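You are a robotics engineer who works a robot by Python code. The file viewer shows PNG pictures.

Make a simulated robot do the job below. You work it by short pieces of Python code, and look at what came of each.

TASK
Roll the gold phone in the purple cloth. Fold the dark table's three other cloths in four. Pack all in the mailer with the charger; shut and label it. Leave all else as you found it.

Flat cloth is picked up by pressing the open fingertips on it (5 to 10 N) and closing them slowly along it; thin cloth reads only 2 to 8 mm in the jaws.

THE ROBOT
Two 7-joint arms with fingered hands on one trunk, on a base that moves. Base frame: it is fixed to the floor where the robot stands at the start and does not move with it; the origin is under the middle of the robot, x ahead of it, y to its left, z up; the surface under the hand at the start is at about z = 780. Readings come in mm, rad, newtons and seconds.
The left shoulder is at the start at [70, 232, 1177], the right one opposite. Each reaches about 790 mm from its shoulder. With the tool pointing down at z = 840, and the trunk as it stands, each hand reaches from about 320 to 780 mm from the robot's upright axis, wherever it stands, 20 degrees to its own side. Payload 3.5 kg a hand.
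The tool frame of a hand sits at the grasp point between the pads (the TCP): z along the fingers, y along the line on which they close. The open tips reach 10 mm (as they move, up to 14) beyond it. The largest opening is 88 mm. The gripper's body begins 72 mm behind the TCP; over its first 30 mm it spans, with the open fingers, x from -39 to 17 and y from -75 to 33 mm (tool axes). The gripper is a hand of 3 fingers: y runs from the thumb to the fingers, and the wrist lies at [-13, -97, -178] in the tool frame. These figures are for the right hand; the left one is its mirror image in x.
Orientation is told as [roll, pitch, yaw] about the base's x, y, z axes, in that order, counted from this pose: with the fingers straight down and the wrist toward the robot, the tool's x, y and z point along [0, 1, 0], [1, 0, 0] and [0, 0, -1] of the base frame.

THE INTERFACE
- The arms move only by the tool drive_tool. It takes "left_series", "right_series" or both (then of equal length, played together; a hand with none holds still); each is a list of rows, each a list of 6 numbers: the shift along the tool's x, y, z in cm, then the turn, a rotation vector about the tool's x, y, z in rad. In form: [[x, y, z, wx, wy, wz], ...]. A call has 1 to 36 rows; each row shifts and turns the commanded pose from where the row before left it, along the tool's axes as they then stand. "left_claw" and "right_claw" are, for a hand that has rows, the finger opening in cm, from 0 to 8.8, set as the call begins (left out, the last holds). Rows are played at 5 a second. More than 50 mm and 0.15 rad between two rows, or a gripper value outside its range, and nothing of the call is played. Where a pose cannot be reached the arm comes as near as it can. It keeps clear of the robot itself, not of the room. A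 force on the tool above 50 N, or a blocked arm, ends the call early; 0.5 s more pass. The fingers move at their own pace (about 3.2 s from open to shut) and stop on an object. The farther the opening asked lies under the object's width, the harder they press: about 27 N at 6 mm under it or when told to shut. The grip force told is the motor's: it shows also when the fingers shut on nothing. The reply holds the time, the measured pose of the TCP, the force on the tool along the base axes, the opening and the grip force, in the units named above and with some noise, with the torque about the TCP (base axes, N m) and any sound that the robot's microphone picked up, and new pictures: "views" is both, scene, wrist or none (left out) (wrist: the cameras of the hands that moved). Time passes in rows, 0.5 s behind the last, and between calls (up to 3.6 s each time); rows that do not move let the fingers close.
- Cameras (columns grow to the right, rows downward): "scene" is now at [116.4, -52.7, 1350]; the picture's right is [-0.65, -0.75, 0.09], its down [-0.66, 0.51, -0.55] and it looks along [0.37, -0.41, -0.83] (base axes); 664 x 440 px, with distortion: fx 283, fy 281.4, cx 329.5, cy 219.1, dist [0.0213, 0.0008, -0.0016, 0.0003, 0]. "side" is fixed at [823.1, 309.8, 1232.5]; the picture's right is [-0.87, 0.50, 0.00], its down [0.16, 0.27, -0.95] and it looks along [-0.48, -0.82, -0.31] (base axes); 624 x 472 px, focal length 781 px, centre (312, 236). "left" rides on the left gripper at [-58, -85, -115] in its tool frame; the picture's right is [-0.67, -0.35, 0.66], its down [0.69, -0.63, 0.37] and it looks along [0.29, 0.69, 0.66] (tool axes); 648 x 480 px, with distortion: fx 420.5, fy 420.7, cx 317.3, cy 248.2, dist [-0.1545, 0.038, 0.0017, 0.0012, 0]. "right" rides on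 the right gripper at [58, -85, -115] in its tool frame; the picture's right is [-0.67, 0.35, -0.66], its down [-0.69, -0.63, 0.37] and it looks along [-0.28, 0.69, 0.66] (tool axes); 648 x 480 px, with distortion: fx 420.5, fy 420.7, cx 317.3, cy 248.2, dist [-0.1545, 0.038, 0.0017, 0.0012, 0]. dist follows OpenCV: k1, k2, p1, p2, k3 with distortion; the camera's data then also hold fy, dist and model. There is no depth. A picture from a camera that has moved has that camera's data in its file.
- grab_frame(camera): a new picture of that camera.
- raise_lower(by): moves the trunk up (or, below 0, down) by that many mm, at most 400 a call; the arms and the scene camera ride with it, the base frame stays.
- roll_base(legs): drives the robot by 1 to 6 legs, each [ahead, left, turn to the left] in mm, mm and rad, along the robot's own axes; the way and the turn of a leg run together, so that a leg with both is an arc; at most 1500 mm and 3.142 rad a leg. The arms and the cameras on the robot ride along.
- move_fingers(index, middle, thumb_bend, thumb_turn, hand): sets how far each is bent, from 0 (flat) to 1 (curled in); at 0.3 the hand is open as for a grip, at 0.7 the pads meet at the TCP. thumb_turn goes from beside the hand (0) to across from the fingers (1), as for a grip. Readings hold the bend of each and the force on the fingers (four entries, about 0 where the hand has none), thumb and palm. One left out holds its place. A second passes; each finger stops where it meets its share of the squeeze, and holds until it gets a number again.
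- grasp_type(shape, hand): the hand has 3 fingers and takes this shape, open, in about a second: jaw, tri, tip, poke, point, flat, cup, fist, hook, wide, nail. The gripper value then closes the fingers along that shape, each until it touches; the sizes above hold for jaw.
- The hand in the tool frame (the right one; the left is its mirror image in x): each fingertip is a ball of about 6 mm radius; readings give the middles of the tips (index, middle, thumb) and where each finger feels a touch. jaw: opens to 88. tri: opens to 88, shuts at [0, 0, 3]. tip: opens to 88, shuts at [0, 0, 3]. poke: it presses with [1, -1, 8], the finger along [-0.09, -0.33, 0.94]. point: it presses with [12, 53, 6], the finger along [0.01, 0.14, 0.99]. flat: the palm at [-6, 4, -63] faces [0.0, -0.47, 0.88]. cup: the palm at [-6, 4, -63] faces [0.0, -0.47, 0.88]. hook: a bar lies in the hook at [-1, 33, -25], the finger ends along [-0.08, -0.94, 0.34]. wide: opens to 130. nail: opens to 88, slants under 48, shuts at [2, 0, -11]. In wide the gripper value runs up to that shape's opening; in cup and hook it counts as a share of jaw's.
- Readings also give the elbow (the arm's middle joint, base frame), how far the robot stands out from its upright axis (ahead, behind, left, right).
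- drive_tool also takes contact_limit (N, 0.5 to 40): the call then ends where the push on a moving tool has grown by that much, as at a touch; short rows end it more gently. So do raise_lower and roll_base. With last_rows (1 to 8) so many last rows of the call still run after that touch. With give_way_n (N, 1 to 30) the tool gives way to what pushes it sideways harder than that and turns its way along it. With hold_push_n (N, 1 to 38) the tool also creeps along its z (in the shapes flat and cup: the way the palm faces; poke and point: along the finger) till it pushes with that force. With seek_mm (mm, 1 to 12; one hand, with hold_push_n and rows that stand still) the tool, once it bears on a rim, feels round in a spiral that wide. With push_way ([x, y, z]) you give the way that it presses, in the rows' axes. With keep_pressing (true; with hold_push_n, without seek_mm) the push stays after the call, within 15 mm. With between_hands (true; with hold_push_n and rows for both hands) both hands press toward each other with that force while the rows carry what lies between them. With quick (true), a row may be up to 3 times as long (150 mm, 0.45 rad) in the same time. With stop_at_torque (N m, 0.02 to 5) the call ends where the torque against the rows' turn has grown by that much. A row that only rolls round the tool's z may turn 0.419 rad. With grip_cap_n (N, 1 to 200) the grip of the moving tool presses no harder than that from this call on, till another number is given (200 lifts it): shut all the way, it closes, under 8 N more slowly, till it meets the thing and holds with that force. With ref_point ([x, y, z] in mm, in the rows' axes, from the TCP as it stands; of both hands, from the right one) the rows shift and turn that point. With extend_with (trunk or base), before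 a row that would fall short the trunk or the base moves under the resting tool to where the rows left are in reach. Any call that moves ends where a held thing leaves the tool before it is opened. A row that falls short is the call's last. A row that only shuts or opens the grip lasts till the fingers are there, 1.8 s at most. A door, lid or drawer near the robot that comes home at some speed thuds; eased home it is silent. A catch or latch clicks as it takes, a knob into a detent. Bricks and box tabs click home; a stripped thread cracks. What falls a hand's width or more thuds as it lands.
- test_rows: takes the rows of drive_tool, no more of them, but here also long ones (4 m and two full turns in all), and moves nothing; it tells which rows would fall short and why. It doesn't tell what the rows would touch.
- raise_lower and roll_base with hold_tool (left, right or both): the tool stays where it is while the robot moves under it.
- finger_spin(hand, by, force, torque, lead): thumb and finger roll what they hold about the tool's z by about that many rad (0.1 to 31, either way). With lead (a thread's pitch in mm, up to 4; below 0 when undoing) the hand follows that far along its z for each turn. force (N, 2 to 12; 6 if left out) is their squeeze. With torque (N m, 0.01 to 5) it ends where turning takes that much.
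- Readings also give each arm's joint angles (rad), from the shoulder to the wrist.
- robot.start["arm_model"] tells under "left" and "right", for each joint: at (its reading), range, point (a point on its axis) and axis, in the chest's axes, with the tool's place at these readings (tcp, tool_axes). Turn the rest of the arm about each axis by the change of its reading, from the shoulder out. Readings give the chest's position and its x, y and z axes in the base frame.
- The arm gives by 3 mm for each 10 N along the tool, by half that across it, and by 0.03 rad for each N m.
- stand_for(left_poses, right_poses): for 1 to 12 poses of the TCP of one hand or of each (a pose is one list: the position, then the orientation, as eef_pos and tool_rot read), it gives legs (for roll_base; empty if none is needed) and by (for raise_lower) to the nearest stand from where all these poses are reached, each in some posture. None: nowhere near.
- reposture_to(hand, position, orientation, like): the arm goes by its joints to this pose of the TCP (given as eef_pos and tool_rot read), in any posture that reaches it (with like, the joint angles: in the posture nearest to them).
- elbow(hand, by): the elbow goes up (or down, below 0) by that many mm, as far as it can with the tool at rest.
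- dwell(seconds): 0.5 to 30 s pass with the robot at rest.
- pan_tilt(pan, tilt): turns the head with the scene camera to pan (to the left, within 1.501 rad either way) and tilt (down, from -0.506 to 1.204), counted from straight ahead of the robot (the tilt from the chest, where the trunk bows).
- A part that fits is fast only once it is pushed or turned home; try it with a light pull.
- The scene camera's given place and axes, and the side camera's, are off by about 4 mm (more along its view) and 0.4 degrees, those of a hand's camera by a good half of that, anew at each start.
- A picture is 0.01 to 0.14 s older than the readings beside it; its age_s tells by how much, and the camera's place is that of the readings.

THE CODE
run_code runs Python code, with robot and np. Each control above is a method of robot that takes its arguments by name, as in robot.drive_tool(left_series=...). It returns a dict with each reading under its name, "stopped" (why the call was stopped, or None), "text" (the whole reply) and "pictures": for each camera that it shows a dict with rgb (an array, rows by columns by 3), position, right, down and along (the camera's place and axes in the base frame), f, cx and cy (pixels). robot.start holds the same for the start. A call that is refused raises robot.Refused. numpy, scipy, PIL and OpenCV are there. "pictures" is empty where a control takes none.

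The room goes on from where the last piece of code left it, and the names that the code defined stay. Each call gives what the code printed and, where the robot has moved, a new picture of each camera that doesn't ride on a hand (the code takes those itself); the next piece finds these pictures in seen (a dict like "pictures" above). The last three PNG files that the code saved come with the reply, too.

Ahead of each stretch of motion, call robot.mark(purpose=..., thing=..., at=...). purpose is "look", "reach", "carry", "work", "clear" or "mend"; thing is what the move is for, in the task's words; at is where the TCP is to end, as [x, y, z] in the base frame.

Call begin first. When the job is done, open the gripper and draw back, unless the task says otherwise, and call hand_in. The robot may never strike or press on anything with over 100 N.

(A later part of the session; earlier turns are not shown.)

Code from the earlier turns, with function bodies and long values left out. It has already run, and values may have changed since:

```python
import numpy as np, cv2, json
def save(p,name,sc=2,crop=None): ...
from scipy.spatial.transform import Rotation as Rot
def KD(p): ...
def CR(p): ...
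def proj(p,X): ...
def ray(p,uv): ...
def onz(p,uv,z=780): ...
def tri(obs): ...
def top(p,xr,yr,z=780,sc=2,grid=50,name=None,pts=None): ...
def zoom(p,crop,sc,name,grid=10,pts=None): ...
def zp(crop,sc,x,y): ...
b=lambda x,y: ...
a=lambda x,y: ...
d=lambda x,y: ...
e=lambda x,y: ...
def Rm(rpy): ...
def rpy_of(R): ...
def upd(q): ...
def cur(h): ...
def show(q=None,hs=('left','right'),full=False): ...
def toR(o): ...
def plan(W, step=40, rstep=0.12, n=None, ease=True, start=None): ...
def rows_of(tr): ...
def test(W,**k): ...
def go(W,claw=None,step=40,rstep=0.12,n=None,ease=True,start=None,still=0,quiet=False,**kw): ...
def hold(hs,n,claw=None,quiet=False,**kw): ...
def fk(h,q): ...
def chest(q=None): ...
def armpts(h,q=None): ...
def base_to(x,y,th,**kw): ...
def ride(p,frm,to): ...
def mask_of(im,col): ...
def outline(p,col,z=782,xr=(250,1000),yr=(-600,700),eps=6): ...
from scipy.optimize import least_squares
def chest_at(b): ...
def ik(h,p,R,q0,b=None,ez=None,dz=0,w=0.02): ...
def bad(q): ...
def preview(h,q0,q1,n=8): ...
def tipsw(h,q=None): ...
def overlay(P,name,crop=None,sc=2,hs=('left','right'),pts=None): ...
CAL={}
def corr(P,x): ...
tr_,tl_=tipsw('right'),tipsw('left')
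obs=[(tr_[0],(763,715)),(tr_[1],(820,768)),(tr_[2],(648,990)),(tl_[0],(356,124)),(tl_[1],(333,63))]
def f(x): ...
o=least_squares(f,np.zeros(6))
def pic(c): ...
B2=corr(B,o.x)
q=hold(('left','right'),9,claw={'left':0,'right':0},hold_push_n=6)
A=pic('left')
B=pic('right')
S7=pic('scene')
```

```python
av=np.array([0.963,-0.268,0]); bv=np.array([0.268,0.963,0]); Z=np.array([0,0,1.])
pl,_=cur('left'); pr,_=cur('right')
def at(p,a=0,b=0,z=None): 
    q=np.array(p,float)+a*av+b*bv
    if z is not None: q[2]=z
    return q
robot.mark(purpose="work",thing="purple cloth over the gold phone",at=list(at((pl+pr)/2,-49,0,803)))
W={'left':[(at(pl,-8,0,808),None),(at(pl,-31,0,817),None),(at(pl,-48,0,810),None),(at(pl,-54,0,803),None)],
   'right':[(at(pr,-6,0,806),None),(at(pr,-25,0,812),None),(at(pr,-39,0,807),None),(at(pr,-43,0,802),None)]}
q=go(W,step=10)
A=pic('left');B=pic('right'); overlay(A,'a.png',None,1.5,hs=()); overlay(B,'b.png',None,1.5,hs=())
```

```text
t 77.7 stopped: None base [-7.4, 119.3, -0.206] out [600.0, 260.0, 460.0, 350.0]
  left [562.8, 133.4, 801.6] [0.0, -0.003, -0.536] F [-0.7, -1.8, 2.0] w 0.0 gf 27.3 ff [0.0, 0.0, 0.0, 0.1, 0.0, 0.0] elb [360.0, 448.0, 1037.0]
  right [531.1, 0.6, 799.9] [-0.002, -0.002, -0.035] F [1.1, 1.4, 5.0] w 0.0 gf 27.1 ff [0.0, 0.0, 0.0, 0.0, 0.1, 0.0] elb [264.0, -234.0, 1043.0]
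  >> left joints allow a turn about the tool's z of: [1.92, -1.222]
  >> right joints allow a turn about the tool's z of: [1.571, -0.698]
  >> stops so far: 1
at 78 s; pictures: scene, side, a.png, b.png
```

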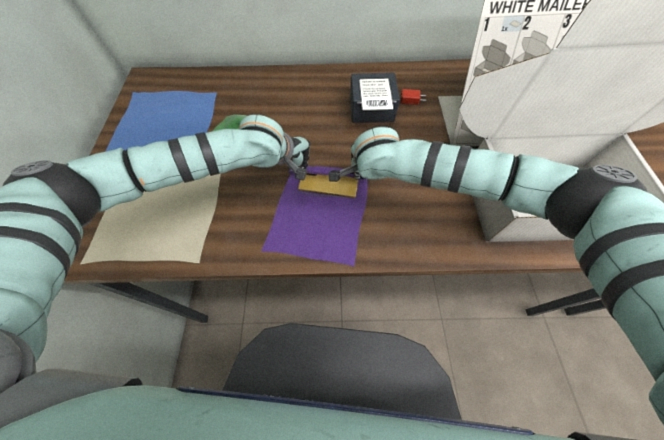

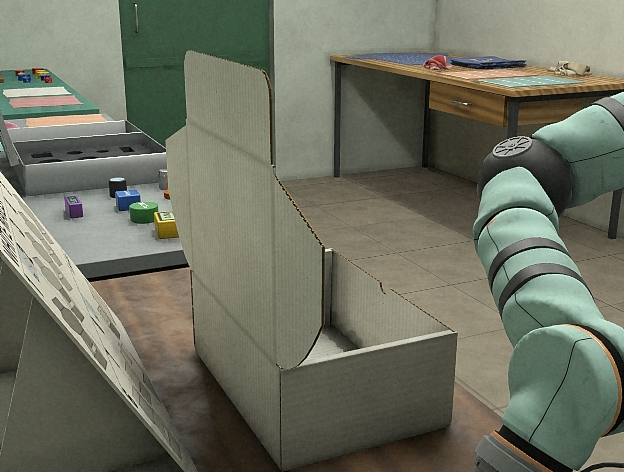

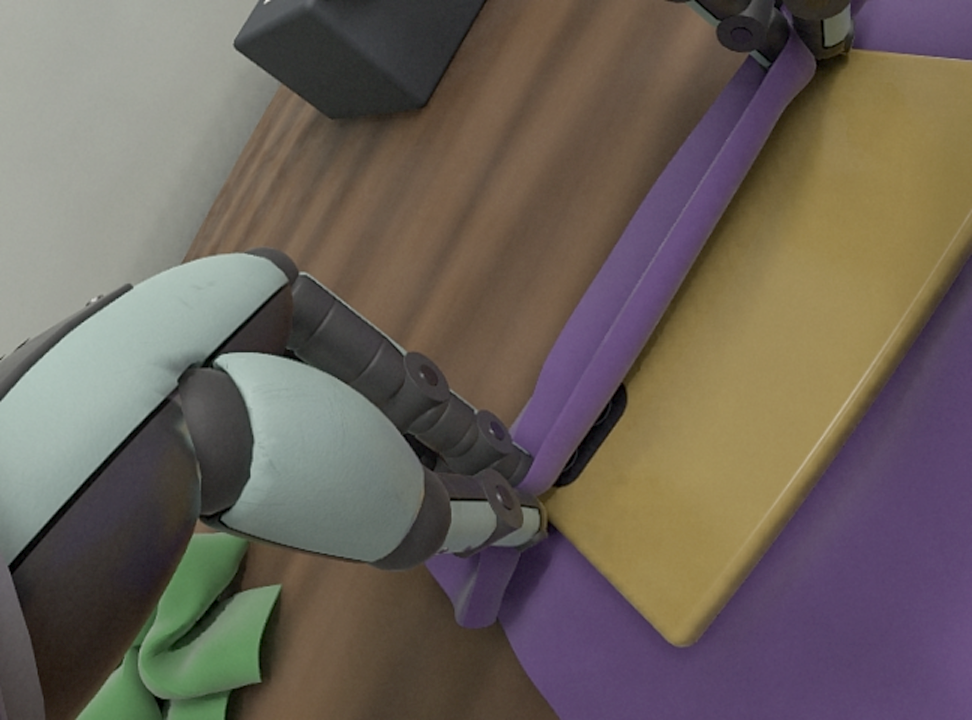

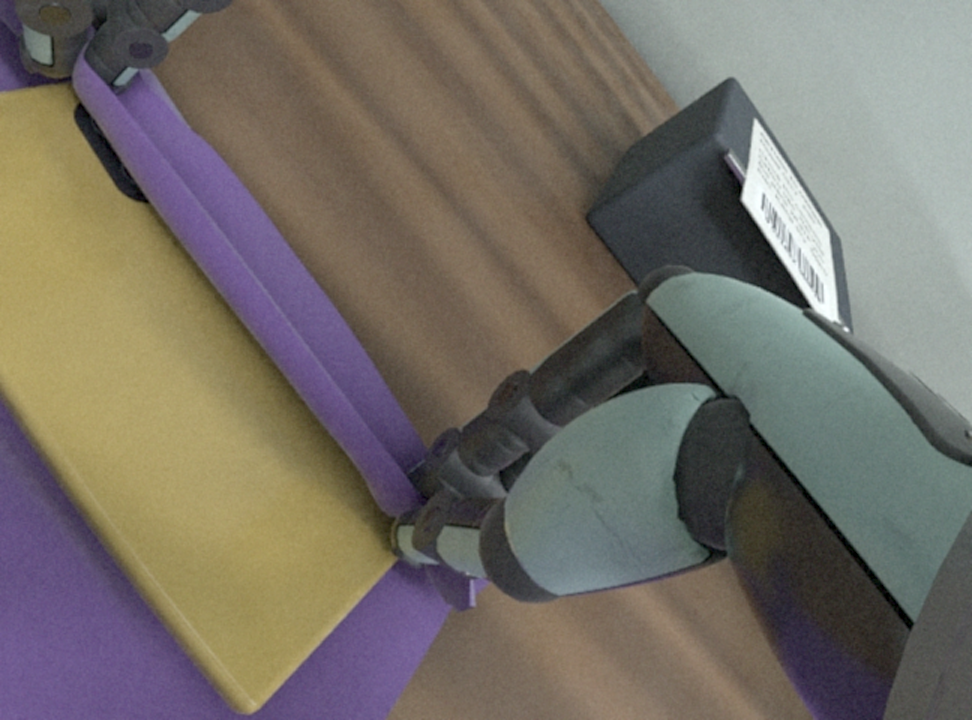

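```python
print(onz(A,[(683/1.5,646/1.5)],789).round(1),onz(B,[(248/1.5,713/1.5)],789).round(1))
pl,Rl=cur('left'); pr,Rr=cur('right')
W={'left':[(at(pl,-24,-2,805.5),(0,0.15,-0.536))],'right':[(at(pr,-24,2,805),(0,0.15,-0.035))]}
q=go(W,claw={'left':2.4,'right':2.4},n=5,ease=False)
print(tipsw('left').round(1),tipsw('right').round(1))
A=pic('left');B=pic('right'); overlay(A,'a.png',None,1.5,hs=()); overlay(B,'b.png',None,1.5,hs=())
```

```text
[[511.7 145.8 789. ]] [[471.8  14.  789. ]]
t 79.2 stopped: None base [-7.4, 119.3, -0.206] out [590.0, 260.0, 460.0, 340.0]
  left [539.5, 139.3, 805.0] [0.003, 0.154, -0.539] F [0.7, -0.2, -1.7] w 26.4 gf 0.0 ff [0.0, 0.0, 0.0, 0.0, 0.1, 0.1] elb [368.0, 443.0, 1051.0]
  right [508.3, 8.6, 804.2] [-0.005, 0.154, -0.038] F [0.3, 0.4, -1.3] w 24.6 gf 0.0 ff [0.1, 0.1, 0.0, 0.0, 0.1, 0.0] elb [270.0, -229.0, 1051.0]
  >> left joints allow a turn about the tool's z of: [1.745, -1.047]
  >> right joints allow a turn about the tool's z of: [1.222, -1.745]
  >> stops so far: 1
[[552.1 126.2 800.3]
 [560.2 136.8 799.5]
 [523.1 149.2 806. ]] [[526.4  13.  797.7]
 [525.7  -1.6 798.6]
 [489.6   9.2 805.3]]
at 79 s; pictures: scene, side, a.png, b.png
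```

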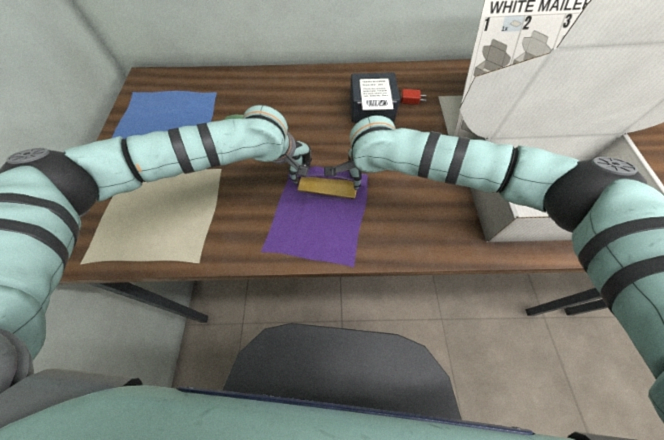

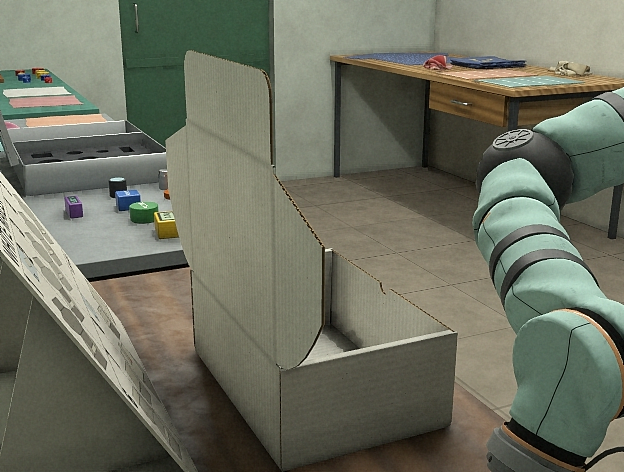

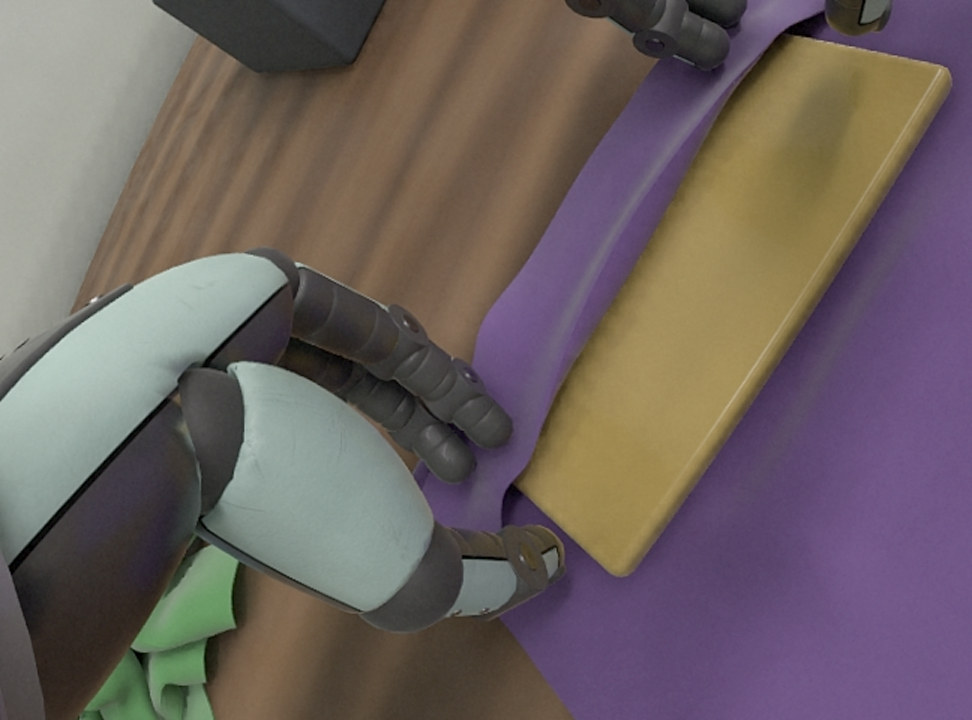

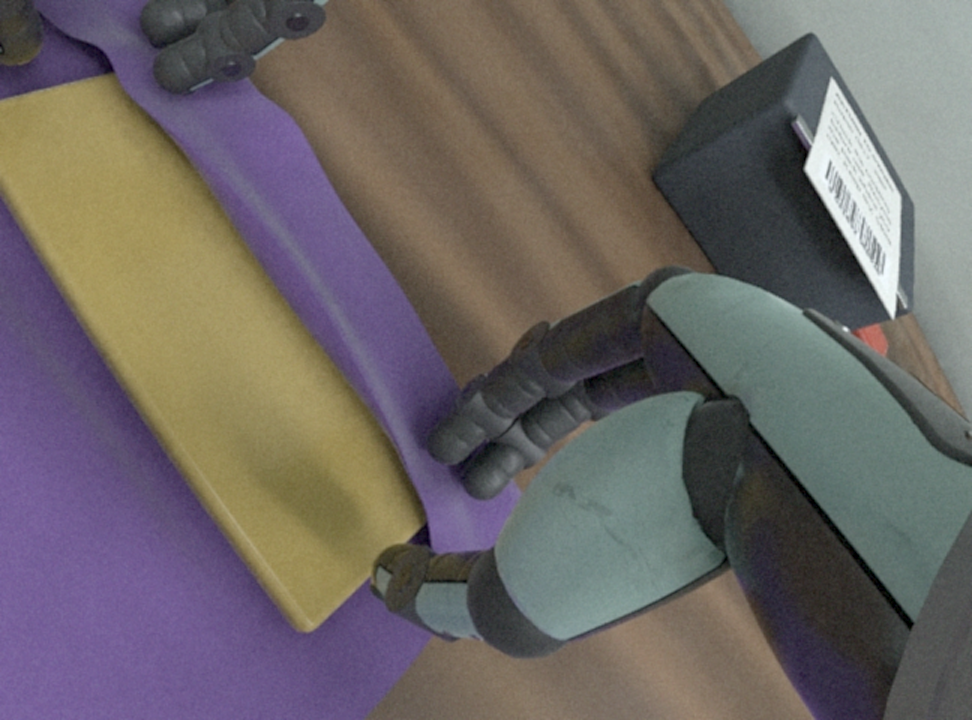

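```python
def ab(P): P=np.atleast_2d(P); return np.c_[P@av,P@bv,P[:,2]].round(1)
print('hem edge L',ab(onz(A,np.array([(415,478),(472,358),(485,318),(560,205),(655,60)])/1.5,793)))
print('hem edge R',ab(onz(B,np.array([(520,490),(460,385),(380,260),(300,125),(250,80)])/1.5,793)))
print('loop',ab(onz(A,np.array([(520,475),(590,345),(700,150),(785,35)])/1.5,792)))
print('phone near',ab(onz(A,np.array([(622,576),(950,70)])/1.5,788)))
print(ab(tipsw('left')),ab(tipsw('right')))
```

```text
hem edge L [[517.2 297.  793. ]
 [523.1 258.2 793. ]
 [527.1 246.3 793. ]
 [525.6 206.8 793. ]
 [524.4 156.  793. ]]
hem edge R [[518.8 126.3 793. ]
 [522.1 161.6 793. ]
 [523.2 203.5 793. ]
 [526.2 248.  793. ]
 [520.2 265.2 793. ]]
loop [[488.1 275.3 792. ]
 [491.8 236.8 792. ]
 [495.2 178.1 792. ]
 [491.6 140.2 792. ]]
phone near [[451.6 278.5 788. ]
 [450.8 138.2 788. ]]
[[497.8 269.5 800.3]
 [502.9 281.9 799.5]
 [463.7 283.9 806. ]] [[503.4 153.6 797.7]
 [506.6 139.4 798.6]
 [469.  140.1 805.3]]
at 79 s; pictures: none, as the robot has not moved
```

```python
robot.mark(purpose="work",thing="purple cloth over the gold phone",at=[485,80,803])
pl,Rl=cur('left'); pr,Rr=cur('right')
W={'left':[(at(pl,7,-7,810),None),(at(pl,15,-14,809),None),(at(pl,15,-14,802.8),None)],'right':[(at(pr,5,7,810),None),(at(pr,11,14,809),None),(at(pr,11,14,803.8),None)]}
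q=go(W,step=8)
pl,Rl=cur('left'); pr,Rr=cur('right'); print(ab(tipsw('left')),ab(tipsw('right')))
A0=pic('left')
q=go({'left':[(at(pl,-52),None)],'right':[(at(pr,-52),None)]},step=10)
print(ab(tipsw('left')),ab(tipsw('right')))
A=pic('left');B=pic('right'); overlay(A0,'c.png',None,1.2,hs=()); overlay(A,'a.png',None,1.5,hs=()); overlay(B,'b.png',None,1.5,hs=())
```

```text
t 80.7 stopped: None base [-7.4, 119.3, -0.206] out [600.0, 260.0, 440.0, 330.0]
  left [550.2, 120.9, 803.6] [-0.002, 0.148, -0.543] F [0.1, 1.9, 3.9] w 26.4 gf 0.0 ff [0.1, 0.1, 0.0, 0.0, 0.1, 0.0] elb [374.0, 424.0, 1048.0]
  right [521.9, 19.5, 803.7] [0.0, 0.155, -0.035] F [-0.7, -2.2, 0.1] w 24.2 gf 0.0 ff [0.0, 0.1, 0.0, 0.1, 0.0, 0.1] elb [277.0, -213.0, 1055.0]
  >> left joints allow a turn about the tool's z of: [1.571, -0.524]
  >> right joints allow a turn about the tool's z of: [0.524, -1.571]
  >> stops so far: 1
[[513.  254.6 799.1]
 [518.1 266.9 798.2]
 [479.  269.1 804.4]] [[512.2 168.1 797.1]
 [516.8 153.6 798. ]
 [479.2 154.2 804.8]]
t 82.6 stopped: None base [-7.4, 119.3, -0.206] out [550.0, 260.0, 460.0, 340.0]
  left [500.7, 135.0, 803.1] [0.002, 0.152, -0.539] F [2.0, 0.5, 3.3] w 25.8 gf 0.1 ff [0.0, 0.0, 0.0, 0.1, 0.1, 0.0] elb [361.0, 452.0, 1044.0]
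  right [472.4, 32.9, 803.0] [0.0, 0.154, -0.035] F [-0.6, -1.5, 1.6] w 24.0 gf 0.0 ff [0.1, 0.0, 0.0, 0.0, 0.0, 0.0] elb [268.0, -227.0, 1046.0]
  >> left joints allow a turn about the tool's z of: [2.443, -0.524]
  >> right joints allow a turn about the tool's z of: [0.524, -2.094]
  >> stops so far: 1
[[461.6 254.9 798.5]
 [465.5 268.7 796.9]
 [427.5 269.4 804. ]] [[461.  167.7 796.5]
 [465.6 153.2 797.3]
 [427.9 153.8 804.1]]
at 83 s; pictures: scene, side, c.png, a.png, b.png
```

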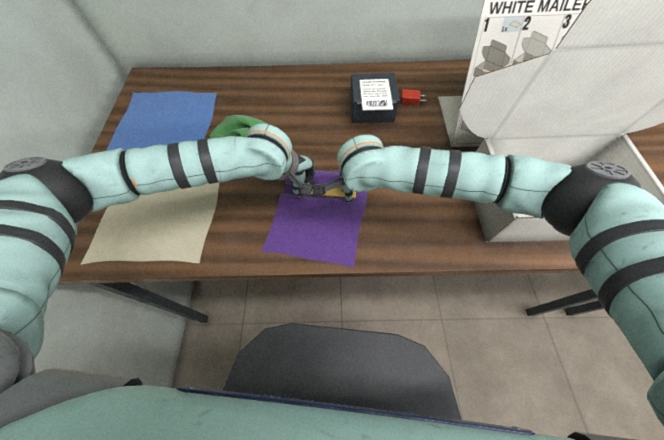

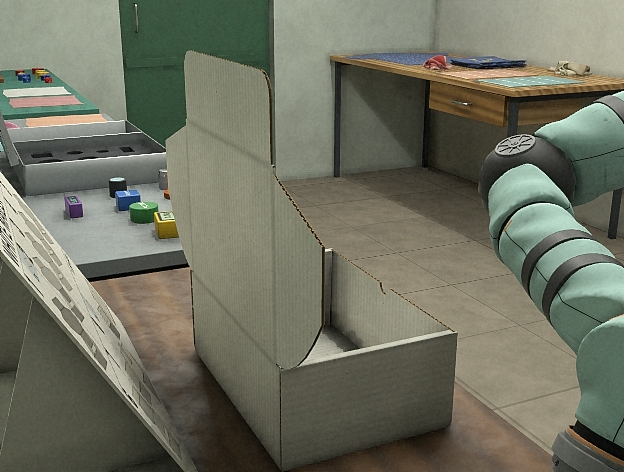

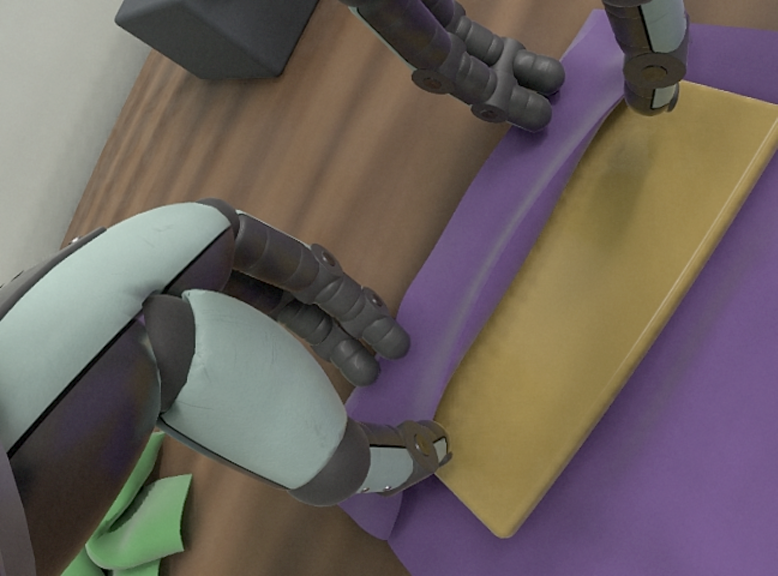

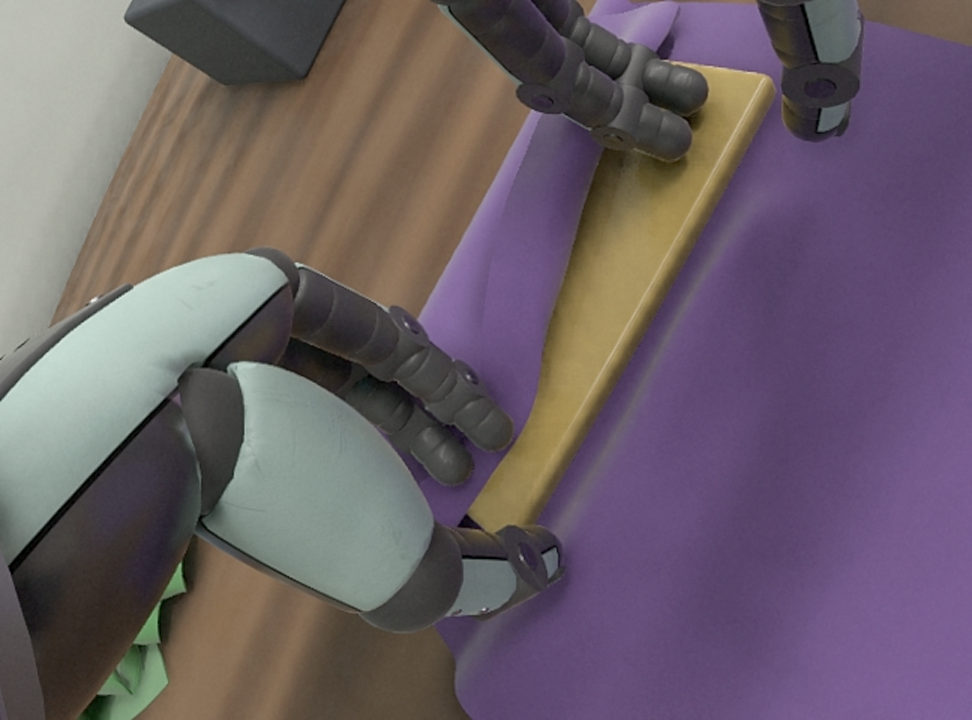

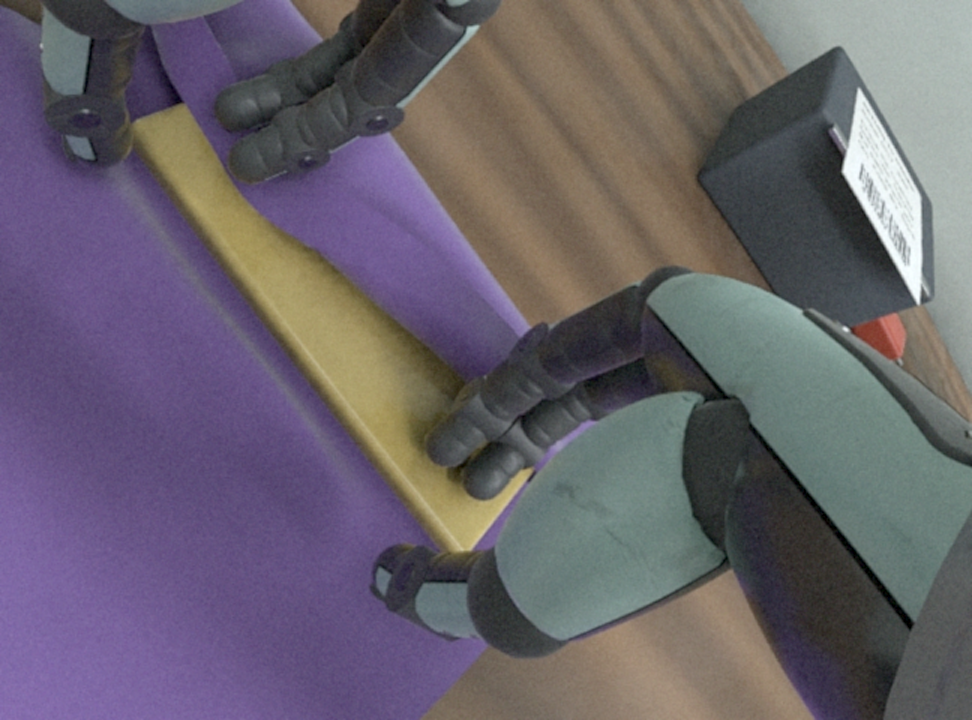

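```python
print('hem',ab(onz(A,np.array([(545,120),(505,200),(485,270)])/1.5,792)))
robot.mark(purpose="mend",thing="purple cloth over the gold phone",at=[472,33,802])
pr,Rr=cur('right')
q=go({'right':[(at(pr,8,0,812),None),(at(pr,46,-4,813),None),(at(pr,50,-4,804),None)]},step=14)
q=hold(('right',),3,hold_push_n=2.5,keep_pressing=True)
pr,Rr=cur('right'); print(ab(tipsw('right')))
q=go({'right':[(at(pr,-52),None)]},step=10,hold_push_n=2.5)
A=pic('left');B=pic('right'); overlay(A,'a.png',None,1.5,hs=()); overlay(B,'b.png',None,1.5,hs=())
```

```text
hem [[513.1 169.4 792. ]
 [509.2 197.8 792. ]
 [500.5 219.6 792. ]]
t 84.1 stopped: None base [-7.4, 119.3, -0.206] out [590.0, 260.0, 460.0, 330.0]
  right [519.9, 15.5, 804.6] [-0.002, 0.154, -0.035] F [-0.6, -1.3, 0.7] w 24.0 gf 0.1 ff [0.0, 0.0, 0.0, 0.0, 0.1, 0.1] elb [275.0, -217.0, 1052.0]
  >> right joints allow a turn about the tool's z of: [0.873, -1.571]
  >> stops so far: 1
t 85.1 stopped: None base [-7.4, 119.3, -0.206] out [590.0, 260.0, 460.0, 330.0]
  right [519.0, 15.9, 802.9] [-0.002, 0.154, -0.037] F [0.3, -0.2, 1.7] w 24.0 gf 0.1 ff [0.0, 0.1, 0.0, 0.0, 0.0, 0.0] elb [274.0, -217.0, 1051.0]
     tips [[5.7, 17.5, 3.9], [-9.5, 18.4, 2.9], [-0.1, -18.7, 1.8]] q [1.262, 0.433, -1.295, 1.403, 1.152, -1.407, 1.573]
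  >> right joints allow a turn about the tool's z of: [0.873, -1.571]
  >> stops so far: 1
[[510.4 163.8 796.4]
 [515.  149.3 797.2]
 [477.3 149.9 804. ]]
t 87.0 stopped: None base [-7.4, 119.3, -0.206] out [550.0, 260.0, 460.0, 340.0]
  right [469.1, 29.1, 802.7] [-0.002, 0.152, -0.037] F [0.5, 0.7, 3.2] w 24.0 gf 0.0 ff [0.1, 0.1, 0.0, 0.0, 0.0, 0.0] elb [265.0, -232.0, 1043.0]
  >> right joints allow a turn about the tool's z of: [0.524, -2.094]
  >> stops so far: 1
at 87 s; pictures: scene, side, a.png, b.png
```

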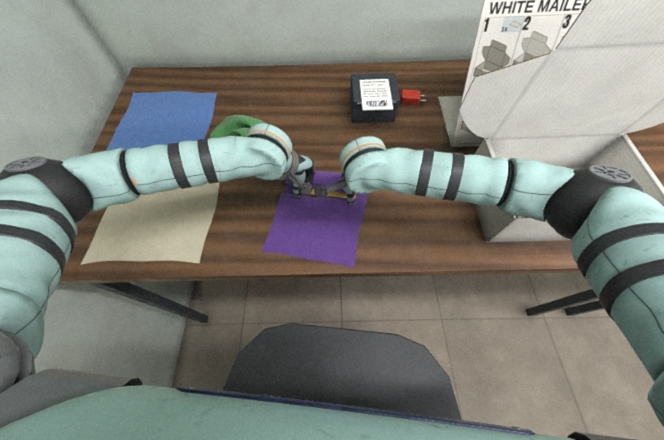

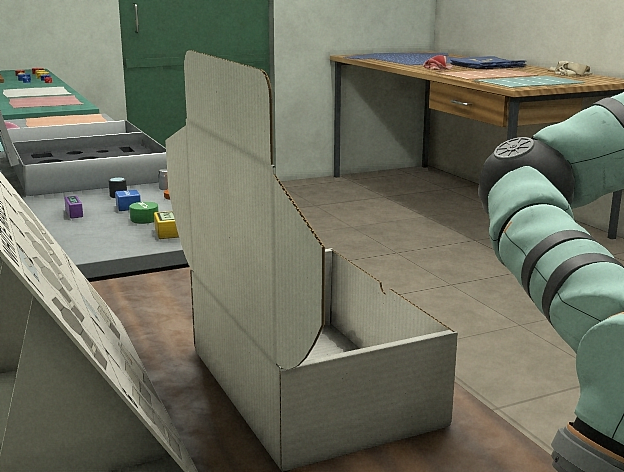

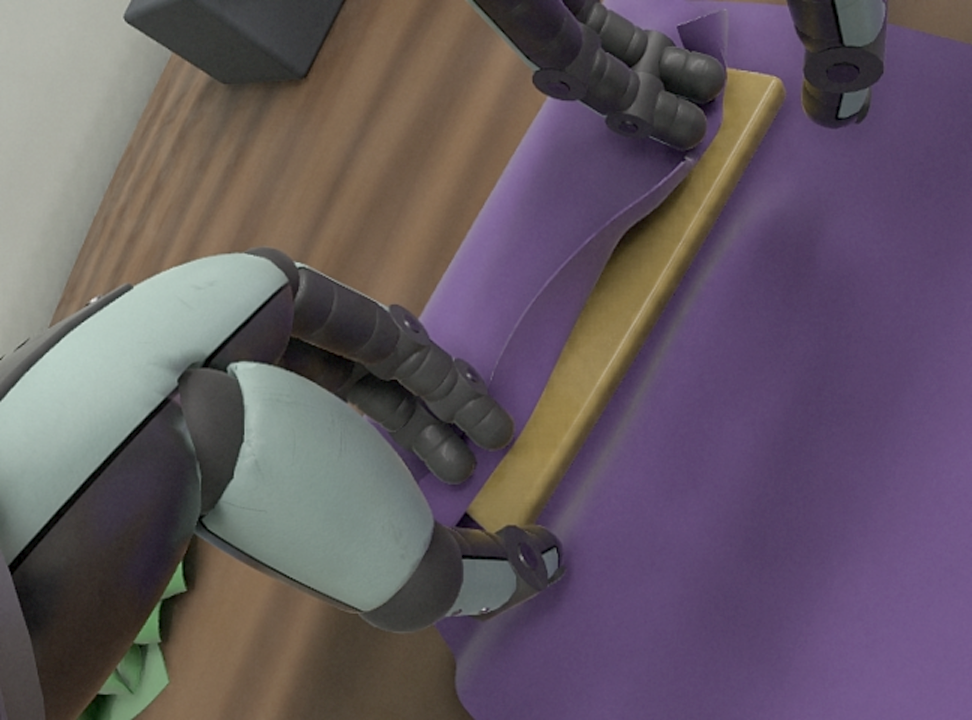

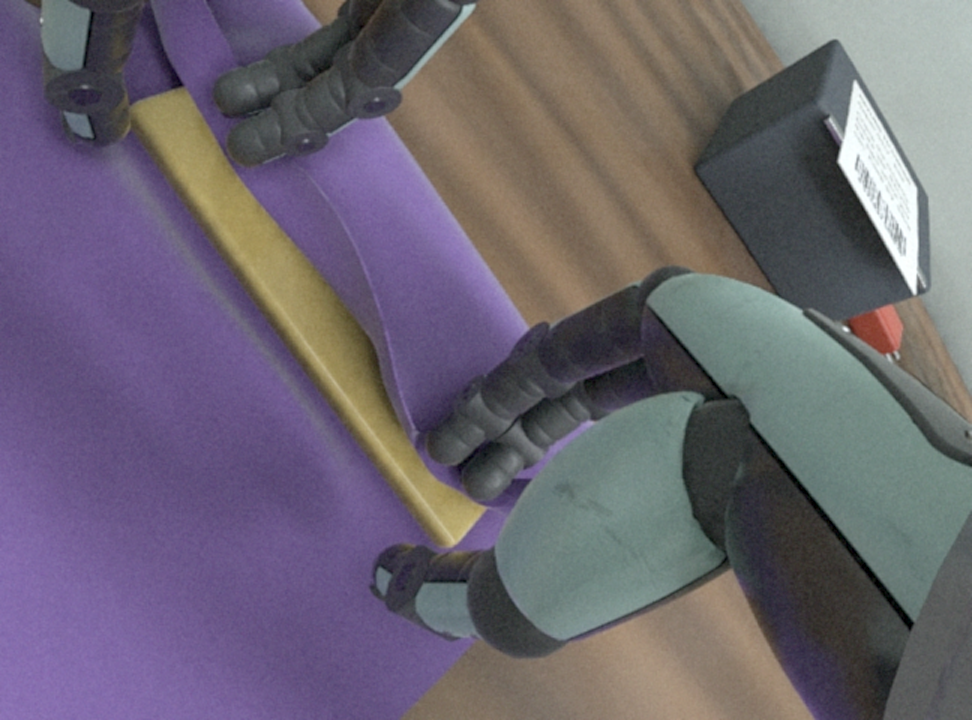

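```python
def AB(a,b,z): return a*av+b*bv+z*Z
S8=pic('scene'); o=outline(S8,'purple',eps=5); print(ab(np.c_[o,o[:,0]*0])[:,:2].tolist())
robot.mark(purpose="reach",thing="purple cloth",at=list(AB(315,219,800)))
pl,_=cur('left'); pr,_=cur('right')
W={'left':[(at(pl,-2,0,822),None),(AB(340,291,835),(0,0,-0.5)),(AB(316,293,803),None)],
   'right':[(at(pr,-2,0,822),None),(AB(340,147,835),(0,0,-0.05)),(AB(316,145,803),None)]}
q=test(W,step=25)
if 'every row' in q['text']:
    q=go(W,step=25,claw={'left':2.4,'right':2.4})
    A=pic('left');B=pic('right'); overlay(A,'a.png',None,1.5); overlay(B,'b.png',None,1.5)
    print(ab(tipsw('left')),ab(tipsw('right')))
```

```text
purple area 31533.5 rect centre (421, 106) size [203. 196.] ang 19.1
[[479.5, 308.8], [285.6, 316.0], [281.8, 121.0], [463.9, 111.5], [461.9, 133.7], [430.0, 147.7], [443.9, 160.9], [442.3, 248.6], [431.8, 271.6], [434.4, 280.7], [475.8, 296.3]]
9 rows: every row is in reach
left fingertips at the last pose, as now bent (base frame): [[395.0, 184.0, 800.0], [402.0, 197.0, 800.0], [366.0, 207.0, 801.0]]
right fingertips at the last pose, as now bent (base frame): [[361.0, 59.0, 798.0], [361.0, 45.0, 799.0], [324.0, 56.0, 800.0]]
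t 89.3 stopped: None base [-7.4, 119.3, -0.206] out [420.0, 260.0, 530.0, 360.0]
  left [382.2, 197.9, 803.1] [0.0, 0.0, -0.501] F [-0.9, -0.7, 1.1] w 26.0 gf 0.1 ff [0.0, 0.1, 0.0, 0.0, 0.0, 0.0] elb [295.0, 539.0, 1031.0]
  right [343.2, 55.2, 802.2] [0.002, 0.002, -0.049] F [-1.2, -0.5, 1.4] w 24.0 gf 0.1 ff [0.0, 0.0, 0.1, 0.0, 0.0, 0.0] elb [241.0, -240.0, 1006.0]
  >> left joints allow a turn about the tool's z of: [0.873, -1.396]
  >> right joints allow a turn about the tool's z of: [0.524, -2.793]
  >> stops so far: 1
[[331.7 283.9 800.1]
 [334.4 297.2 800.5]
 [296.5 297.4 801.1]] [[331.5 154.6 798.3]
 [335.7 139.9 799.2]
 [297.5 140.9 800.4]]
at 89 s; pictures: scene, side, a.png, b.png
```

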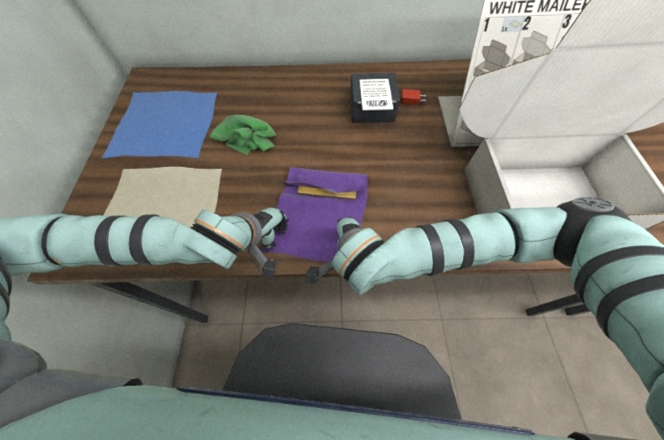

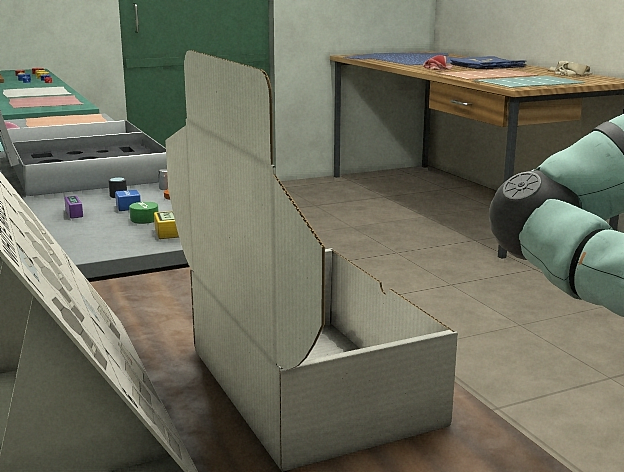

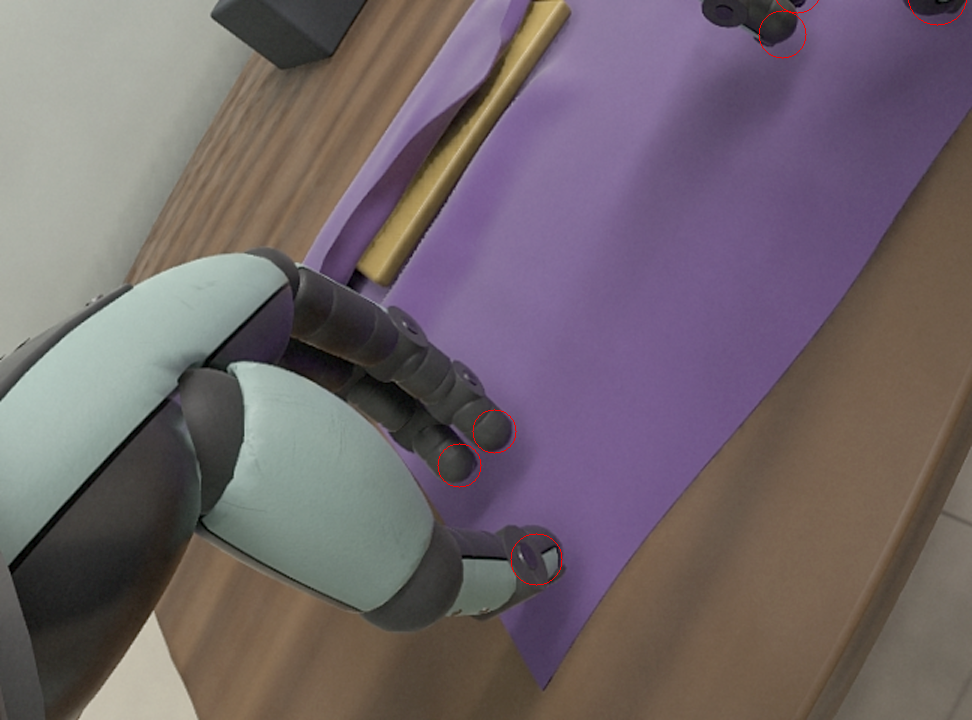

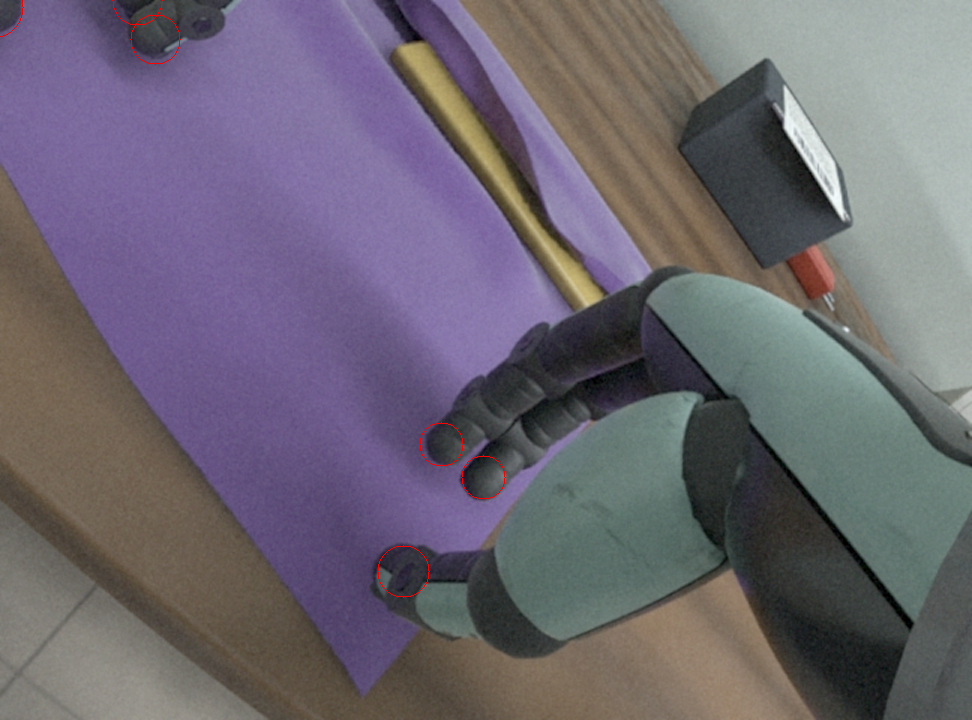

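```python
eL=ab(onz(A,np.array([(543,689),(615,580),(700,470)])/1.5,781.5)); eR=ab(onz(B,np.array([(363,696),(290,600),(200,470)])/1.5,781.5)); print(eL,eR)
print('phone near',ab(onz(A,np.array([(385,283),(568,10)])/1.5,785)))
pl,_=cur('left'); pr,_=cur('right')
dl=eL[1,0]+5-ab(tipsw('left'))[2,0]; dr=eR[1,0]+5-ab(tipsw('right'))[2,0]; print(dl,dr)
robot.mark(purpose="work",thing="purple cloth",at=list(AB(312,219,790)))
q=go({'left':[(at(pl,dl,0,792),None)],'right':[(at(pr,dr,0,791.5),None)]},step=6,ease=False,still=4,hold_push_n=6,keep_pressing=True)
q=hold(('left','right'),6,claw={'left':0,'right':0},hold_push_n=6)
A=pic('left');B=pic('right'); overlay(A,'a.png',None,1.5,hs=()); overlay(B,'b.png',None,1.5,hs=())
```

```text
[[284.6 325.1 781.5]
 [288.1 292.9 781.5]
 [288.2 260.  781.5]] [[279.1 121.5 781.5]
 [280.7 150.3 781.5]
 [283.3 186.2 781.5]]
phone near [[446.2 276.7 785. ]
 [451.9 139.4 785. ]]
-3.3999999999999773 -11.800000000000011
t 91.2 stopped: None base [-7.4, 119.3, -0.206] out [420.0, 260.0, 530.0, 360.0]
  left [378.5, 198.7, 790.1] [0.0, 0.0, -0.501] F [1.2, -0.5, 1.0] w 21.8 gf 0.1 ff [0.0, 0.1, 0.0, 0.1, 0.0, 0.0] elb [290.0, 538.0, 1023.0]
  right [332.3, 59.1, 790.1] [0.004, -0.004, -0.049] F [0.9, -0.8, 6.0] w 24.0 gf 0.1 ff [0.0, 0.1, 0.0, 0.0, 0.1, 0.0] elb [235.0, -236.0, 995.0]
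  >> left joints allow a turn about the tool's z of: [0.873, -1.396]
  >> right joints allow a turn about the tool's z of: [0.524, -2.793]
  >> stops so far: 1
t 94.1 stopped: None base [-7.4, 119.3, -0.206] out [400.0, 260.0, 530.0, 360.0]
  left [378.7, 197.9, 790.0] [0.0, -0.002, -0.503] F [-1.4, -2.1, 5.5] w 0.0 gf 26.7 ff [0.0, 0.0, 0.0, 0.0, 0.1, 0.1] elb [290.0, 538.0, 1023.0]
     tips [[-6.4, -0.7, 1.6], [8.6, -0.3, 3.5], [1.1, 2.8, 0.9]] q [0.693, 1.051, -1.208, 2.33, 0.637, -1.426, 1.681]
  right [331.9, 58.9, 790.6] [0.002, 0.0, -0.047] F [0.3, 2.0, 7.7] w 0.0 gf 26.9 ff [0.0, 0.6, 0.1, 0.0, 0.0, 0.0] elb [235.0, -236.0, 995.0]
     tips [[5.8, 2.5, 3.6], [-10.3, 0.1, 3.9], [0.1, -2.6, 2.2]] q [1.063, 0.463, -1.508, 2.098, 0.923, -1.995, 2.356]
  >> left joints allow a turn about the tool's z of: [1.047, -1.396]
  >> right joints allow a turn about the tool's z of: [0.524, -2.793]
  >> stops so far: 1
at 95 s; pictures: scene, side, a.png, b.png
```

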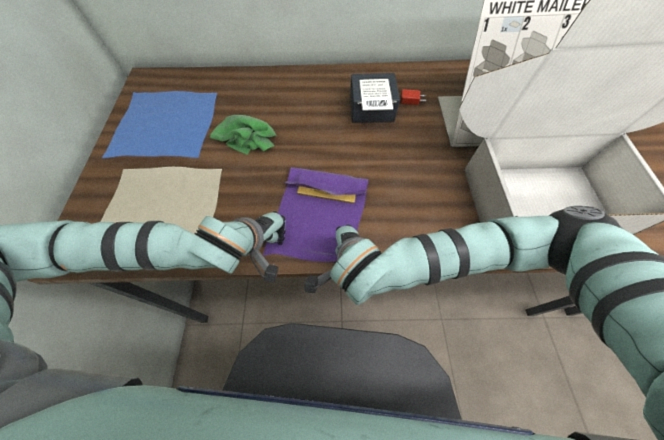

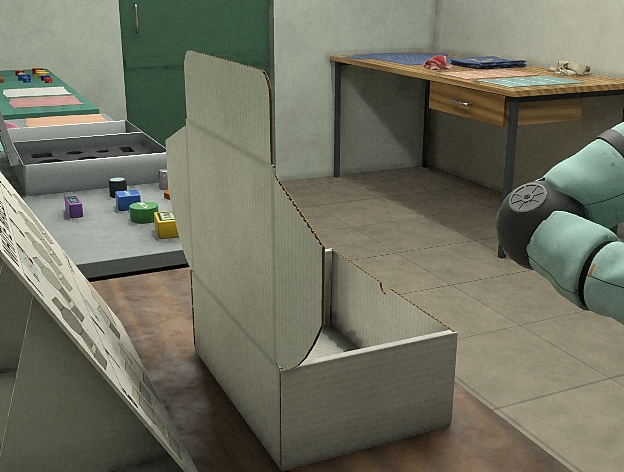

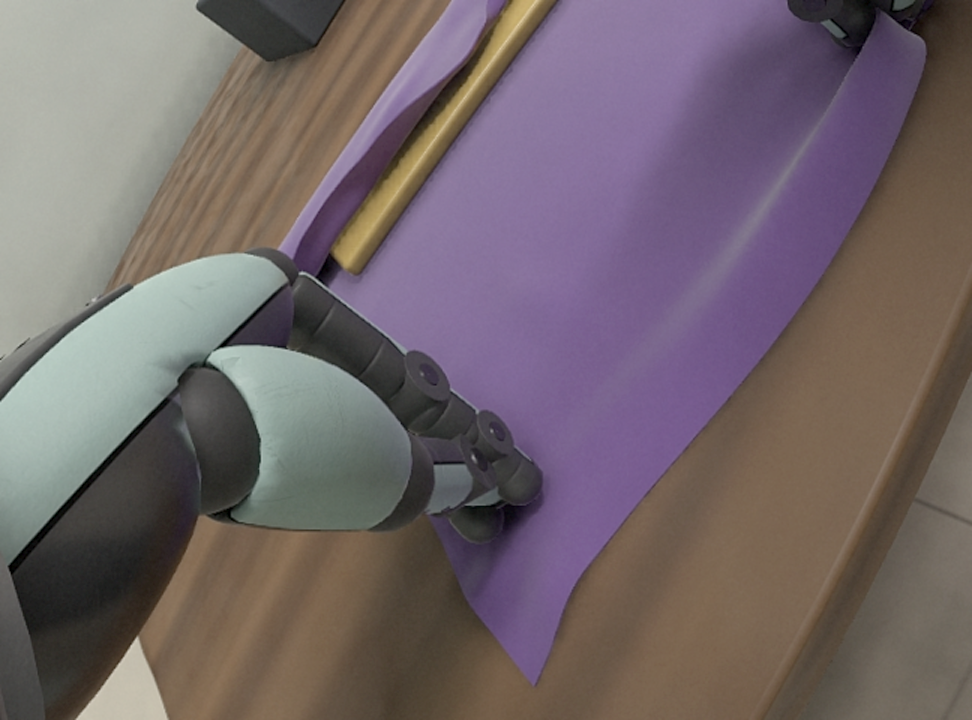

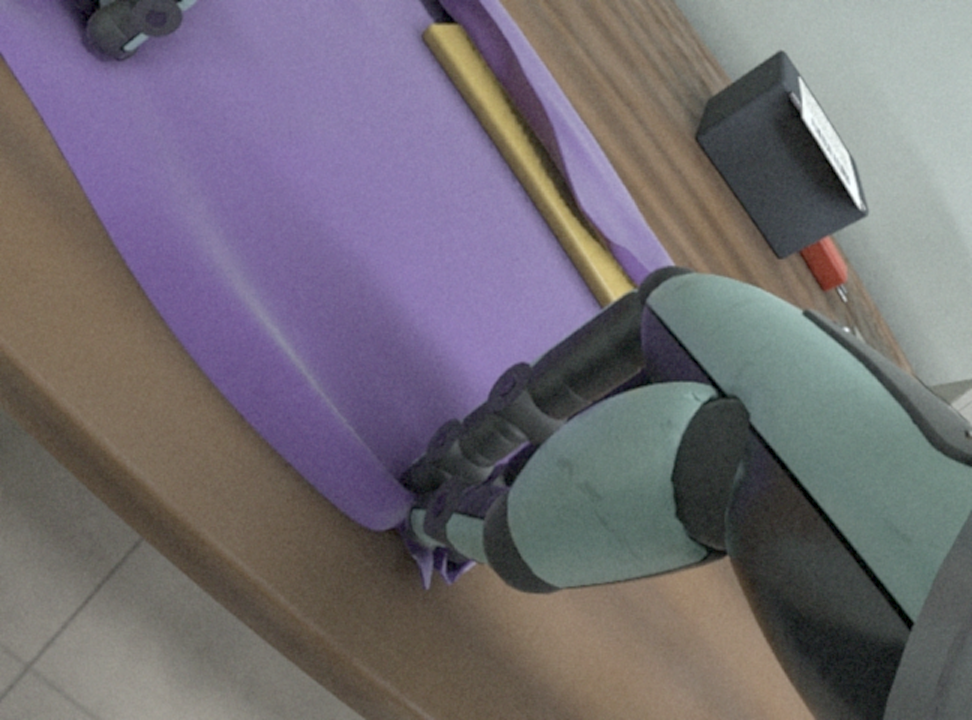

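```python
eL=ab(onz(A,np.array([(535,685),(580,580),(650,490)])/1.5,781.5)); print(eL)
robot.mark(purpose="mend",thing="purple cloth",at=list(AB(eL[1,0]+26,294,790)))
pl,_=cur('left'); a0=ab(pl)[0]
ta=eL[1,0]+6+19
q=go({'left':[(at(pl,0,0,799),None),(AB(ta,a0[1],799),(0,-0.06,-0.5))]},step=6,claw={'left':2.6},still=3)
show(q,('left',),True); print(ab(tipsw('left')))
pl,_=cur('left')
q=go({'left':[(at(pl,0,0,790.5),None)]},step=5,ease=False,still=4,hold_push_n=7,keep_pressing=True); show(q,('left',),True)
q=hold(('left',),6,claw={'left':0},hold_push_n=7)
A=pic('left'); overlay(A,'a.png',None,1.5,hs=())
```

```text
[[276.8 318.4 781.5]
 [284.5 294.2 781.5]
 [284.5 268.7 781.5]]
t 96.9 stopped: None base [-7.4, 119.3, -0.206] out [410.0, 260.0, 540.0, 360.0]
  left [376.9, 198.7, 797.4] [-0.003, -0.056, -0.496] F [0.2, 0.7, -0.2] w 23.6 gf 0.0 ff [0.1, 0.0, 0.0, 0.0, 0.1, 0.0] elb [282.0, 544.0, 1021.0]
  >> left joints allow a turn about the tool's z of: [1.047, -1.571]
  >> stops so far: 1
t 96.9 stopped: None base [-7.4, 119.3, -0.206] out [410.0, 260.0, 540.0, 360.0]
  left [376.9, 198.7, 797.4] [-0.003, -0.056, -0.496] F [0.2, 0.7, -0.2] w 23.6 gf 0.0 ff [0.1, 0.0, 0.0, 0.0, 0.1, 0.0] elb [282.0, 544.0, 1021.0]
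     tips [[-4.9, 17.7, 4.8], [8.1, 18.6, 4.3], [-0.9, -19.2, 3.2]] q [0.656, 1.065, -1.196, 2.368, 0.559, -1.431, 1.709]
  >> left joints allow a turn about the tool's z of: [1.047, -1.571]
  >> stops so far: 1
[[326.1 283.6 793.6]
 [329.8 296.1 794.1]
 [291.  295.7 793.1]]
t 98.5 stopped: None base [-7.4, 119.3, -0.206] out [410.0, 260.0, 530.0, 360.0]
  left [376.2, 198.1, 791.6] [-0.004, -0.054, -0.496] F [-1.1, -1.3, 6.1] w 25.6 gf 0.0 ff [0.0, 0.0, 0.0, 0.0, 0.0, 0.0] elb [281.0, 543.0, 1017.0]
  >> left joints allow a turn about the tool's z of: [1.396, -1.571]
  >> stops so far: 1
t 98.5 stopped: None base [-7.4, 119.3, -0.206] out [410.0, 260.0, 530.0, 360.0]
  left [376.2, 198.1, 791.6] [-0.004, -0.054, -0.496] F [-1.1, -1.3, 6.1] w 25.6 gf 0.0 ff [0.0, 0.0, 0.0, 0.0, 0.0, 0.0] elb [281.0, 543.0, 1017.0]
     tips [[-4.9, 17.7, 4.8], [8.1, 18.6, 4.3], [0.1, -18.9, 2.3]] q [0.646, 1.054, -1.199, 2.353, 0.543, -1.419, 1.7]
  >> left joints allow a turn about the tool's z of: [1.396, -1.571]
  >> stops so far: 1
t 101.3 stopped: None base [-7.4, 119.3, -0.206] out [400.0, 260.0, 530.0, 360.0]
  left [377.3, 198.1, 789.6] [-0.002, -0.059, -0.497] F [-0.9, -0.6, 6.7] w 0.0 gf 26.4 ff [0.0, 0.1, 0.0, 0.0, 0.0, 0.1] elb [280.0, 543.0, 1016.0]
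     tips [[-5.4, -3.2, 2.7], [8.7, -3.4, 1.9], [0.8, 3.6, -0.1]] q [0.642, 1.051, -1.201, 2.346, 0.531, -1.412, 1.698]
  >> left joints allow a turn about the tool's z of: [1.396, -1.571]
  >> stops so far: 1
at 101 s; pictures: scene, side, a.png
```

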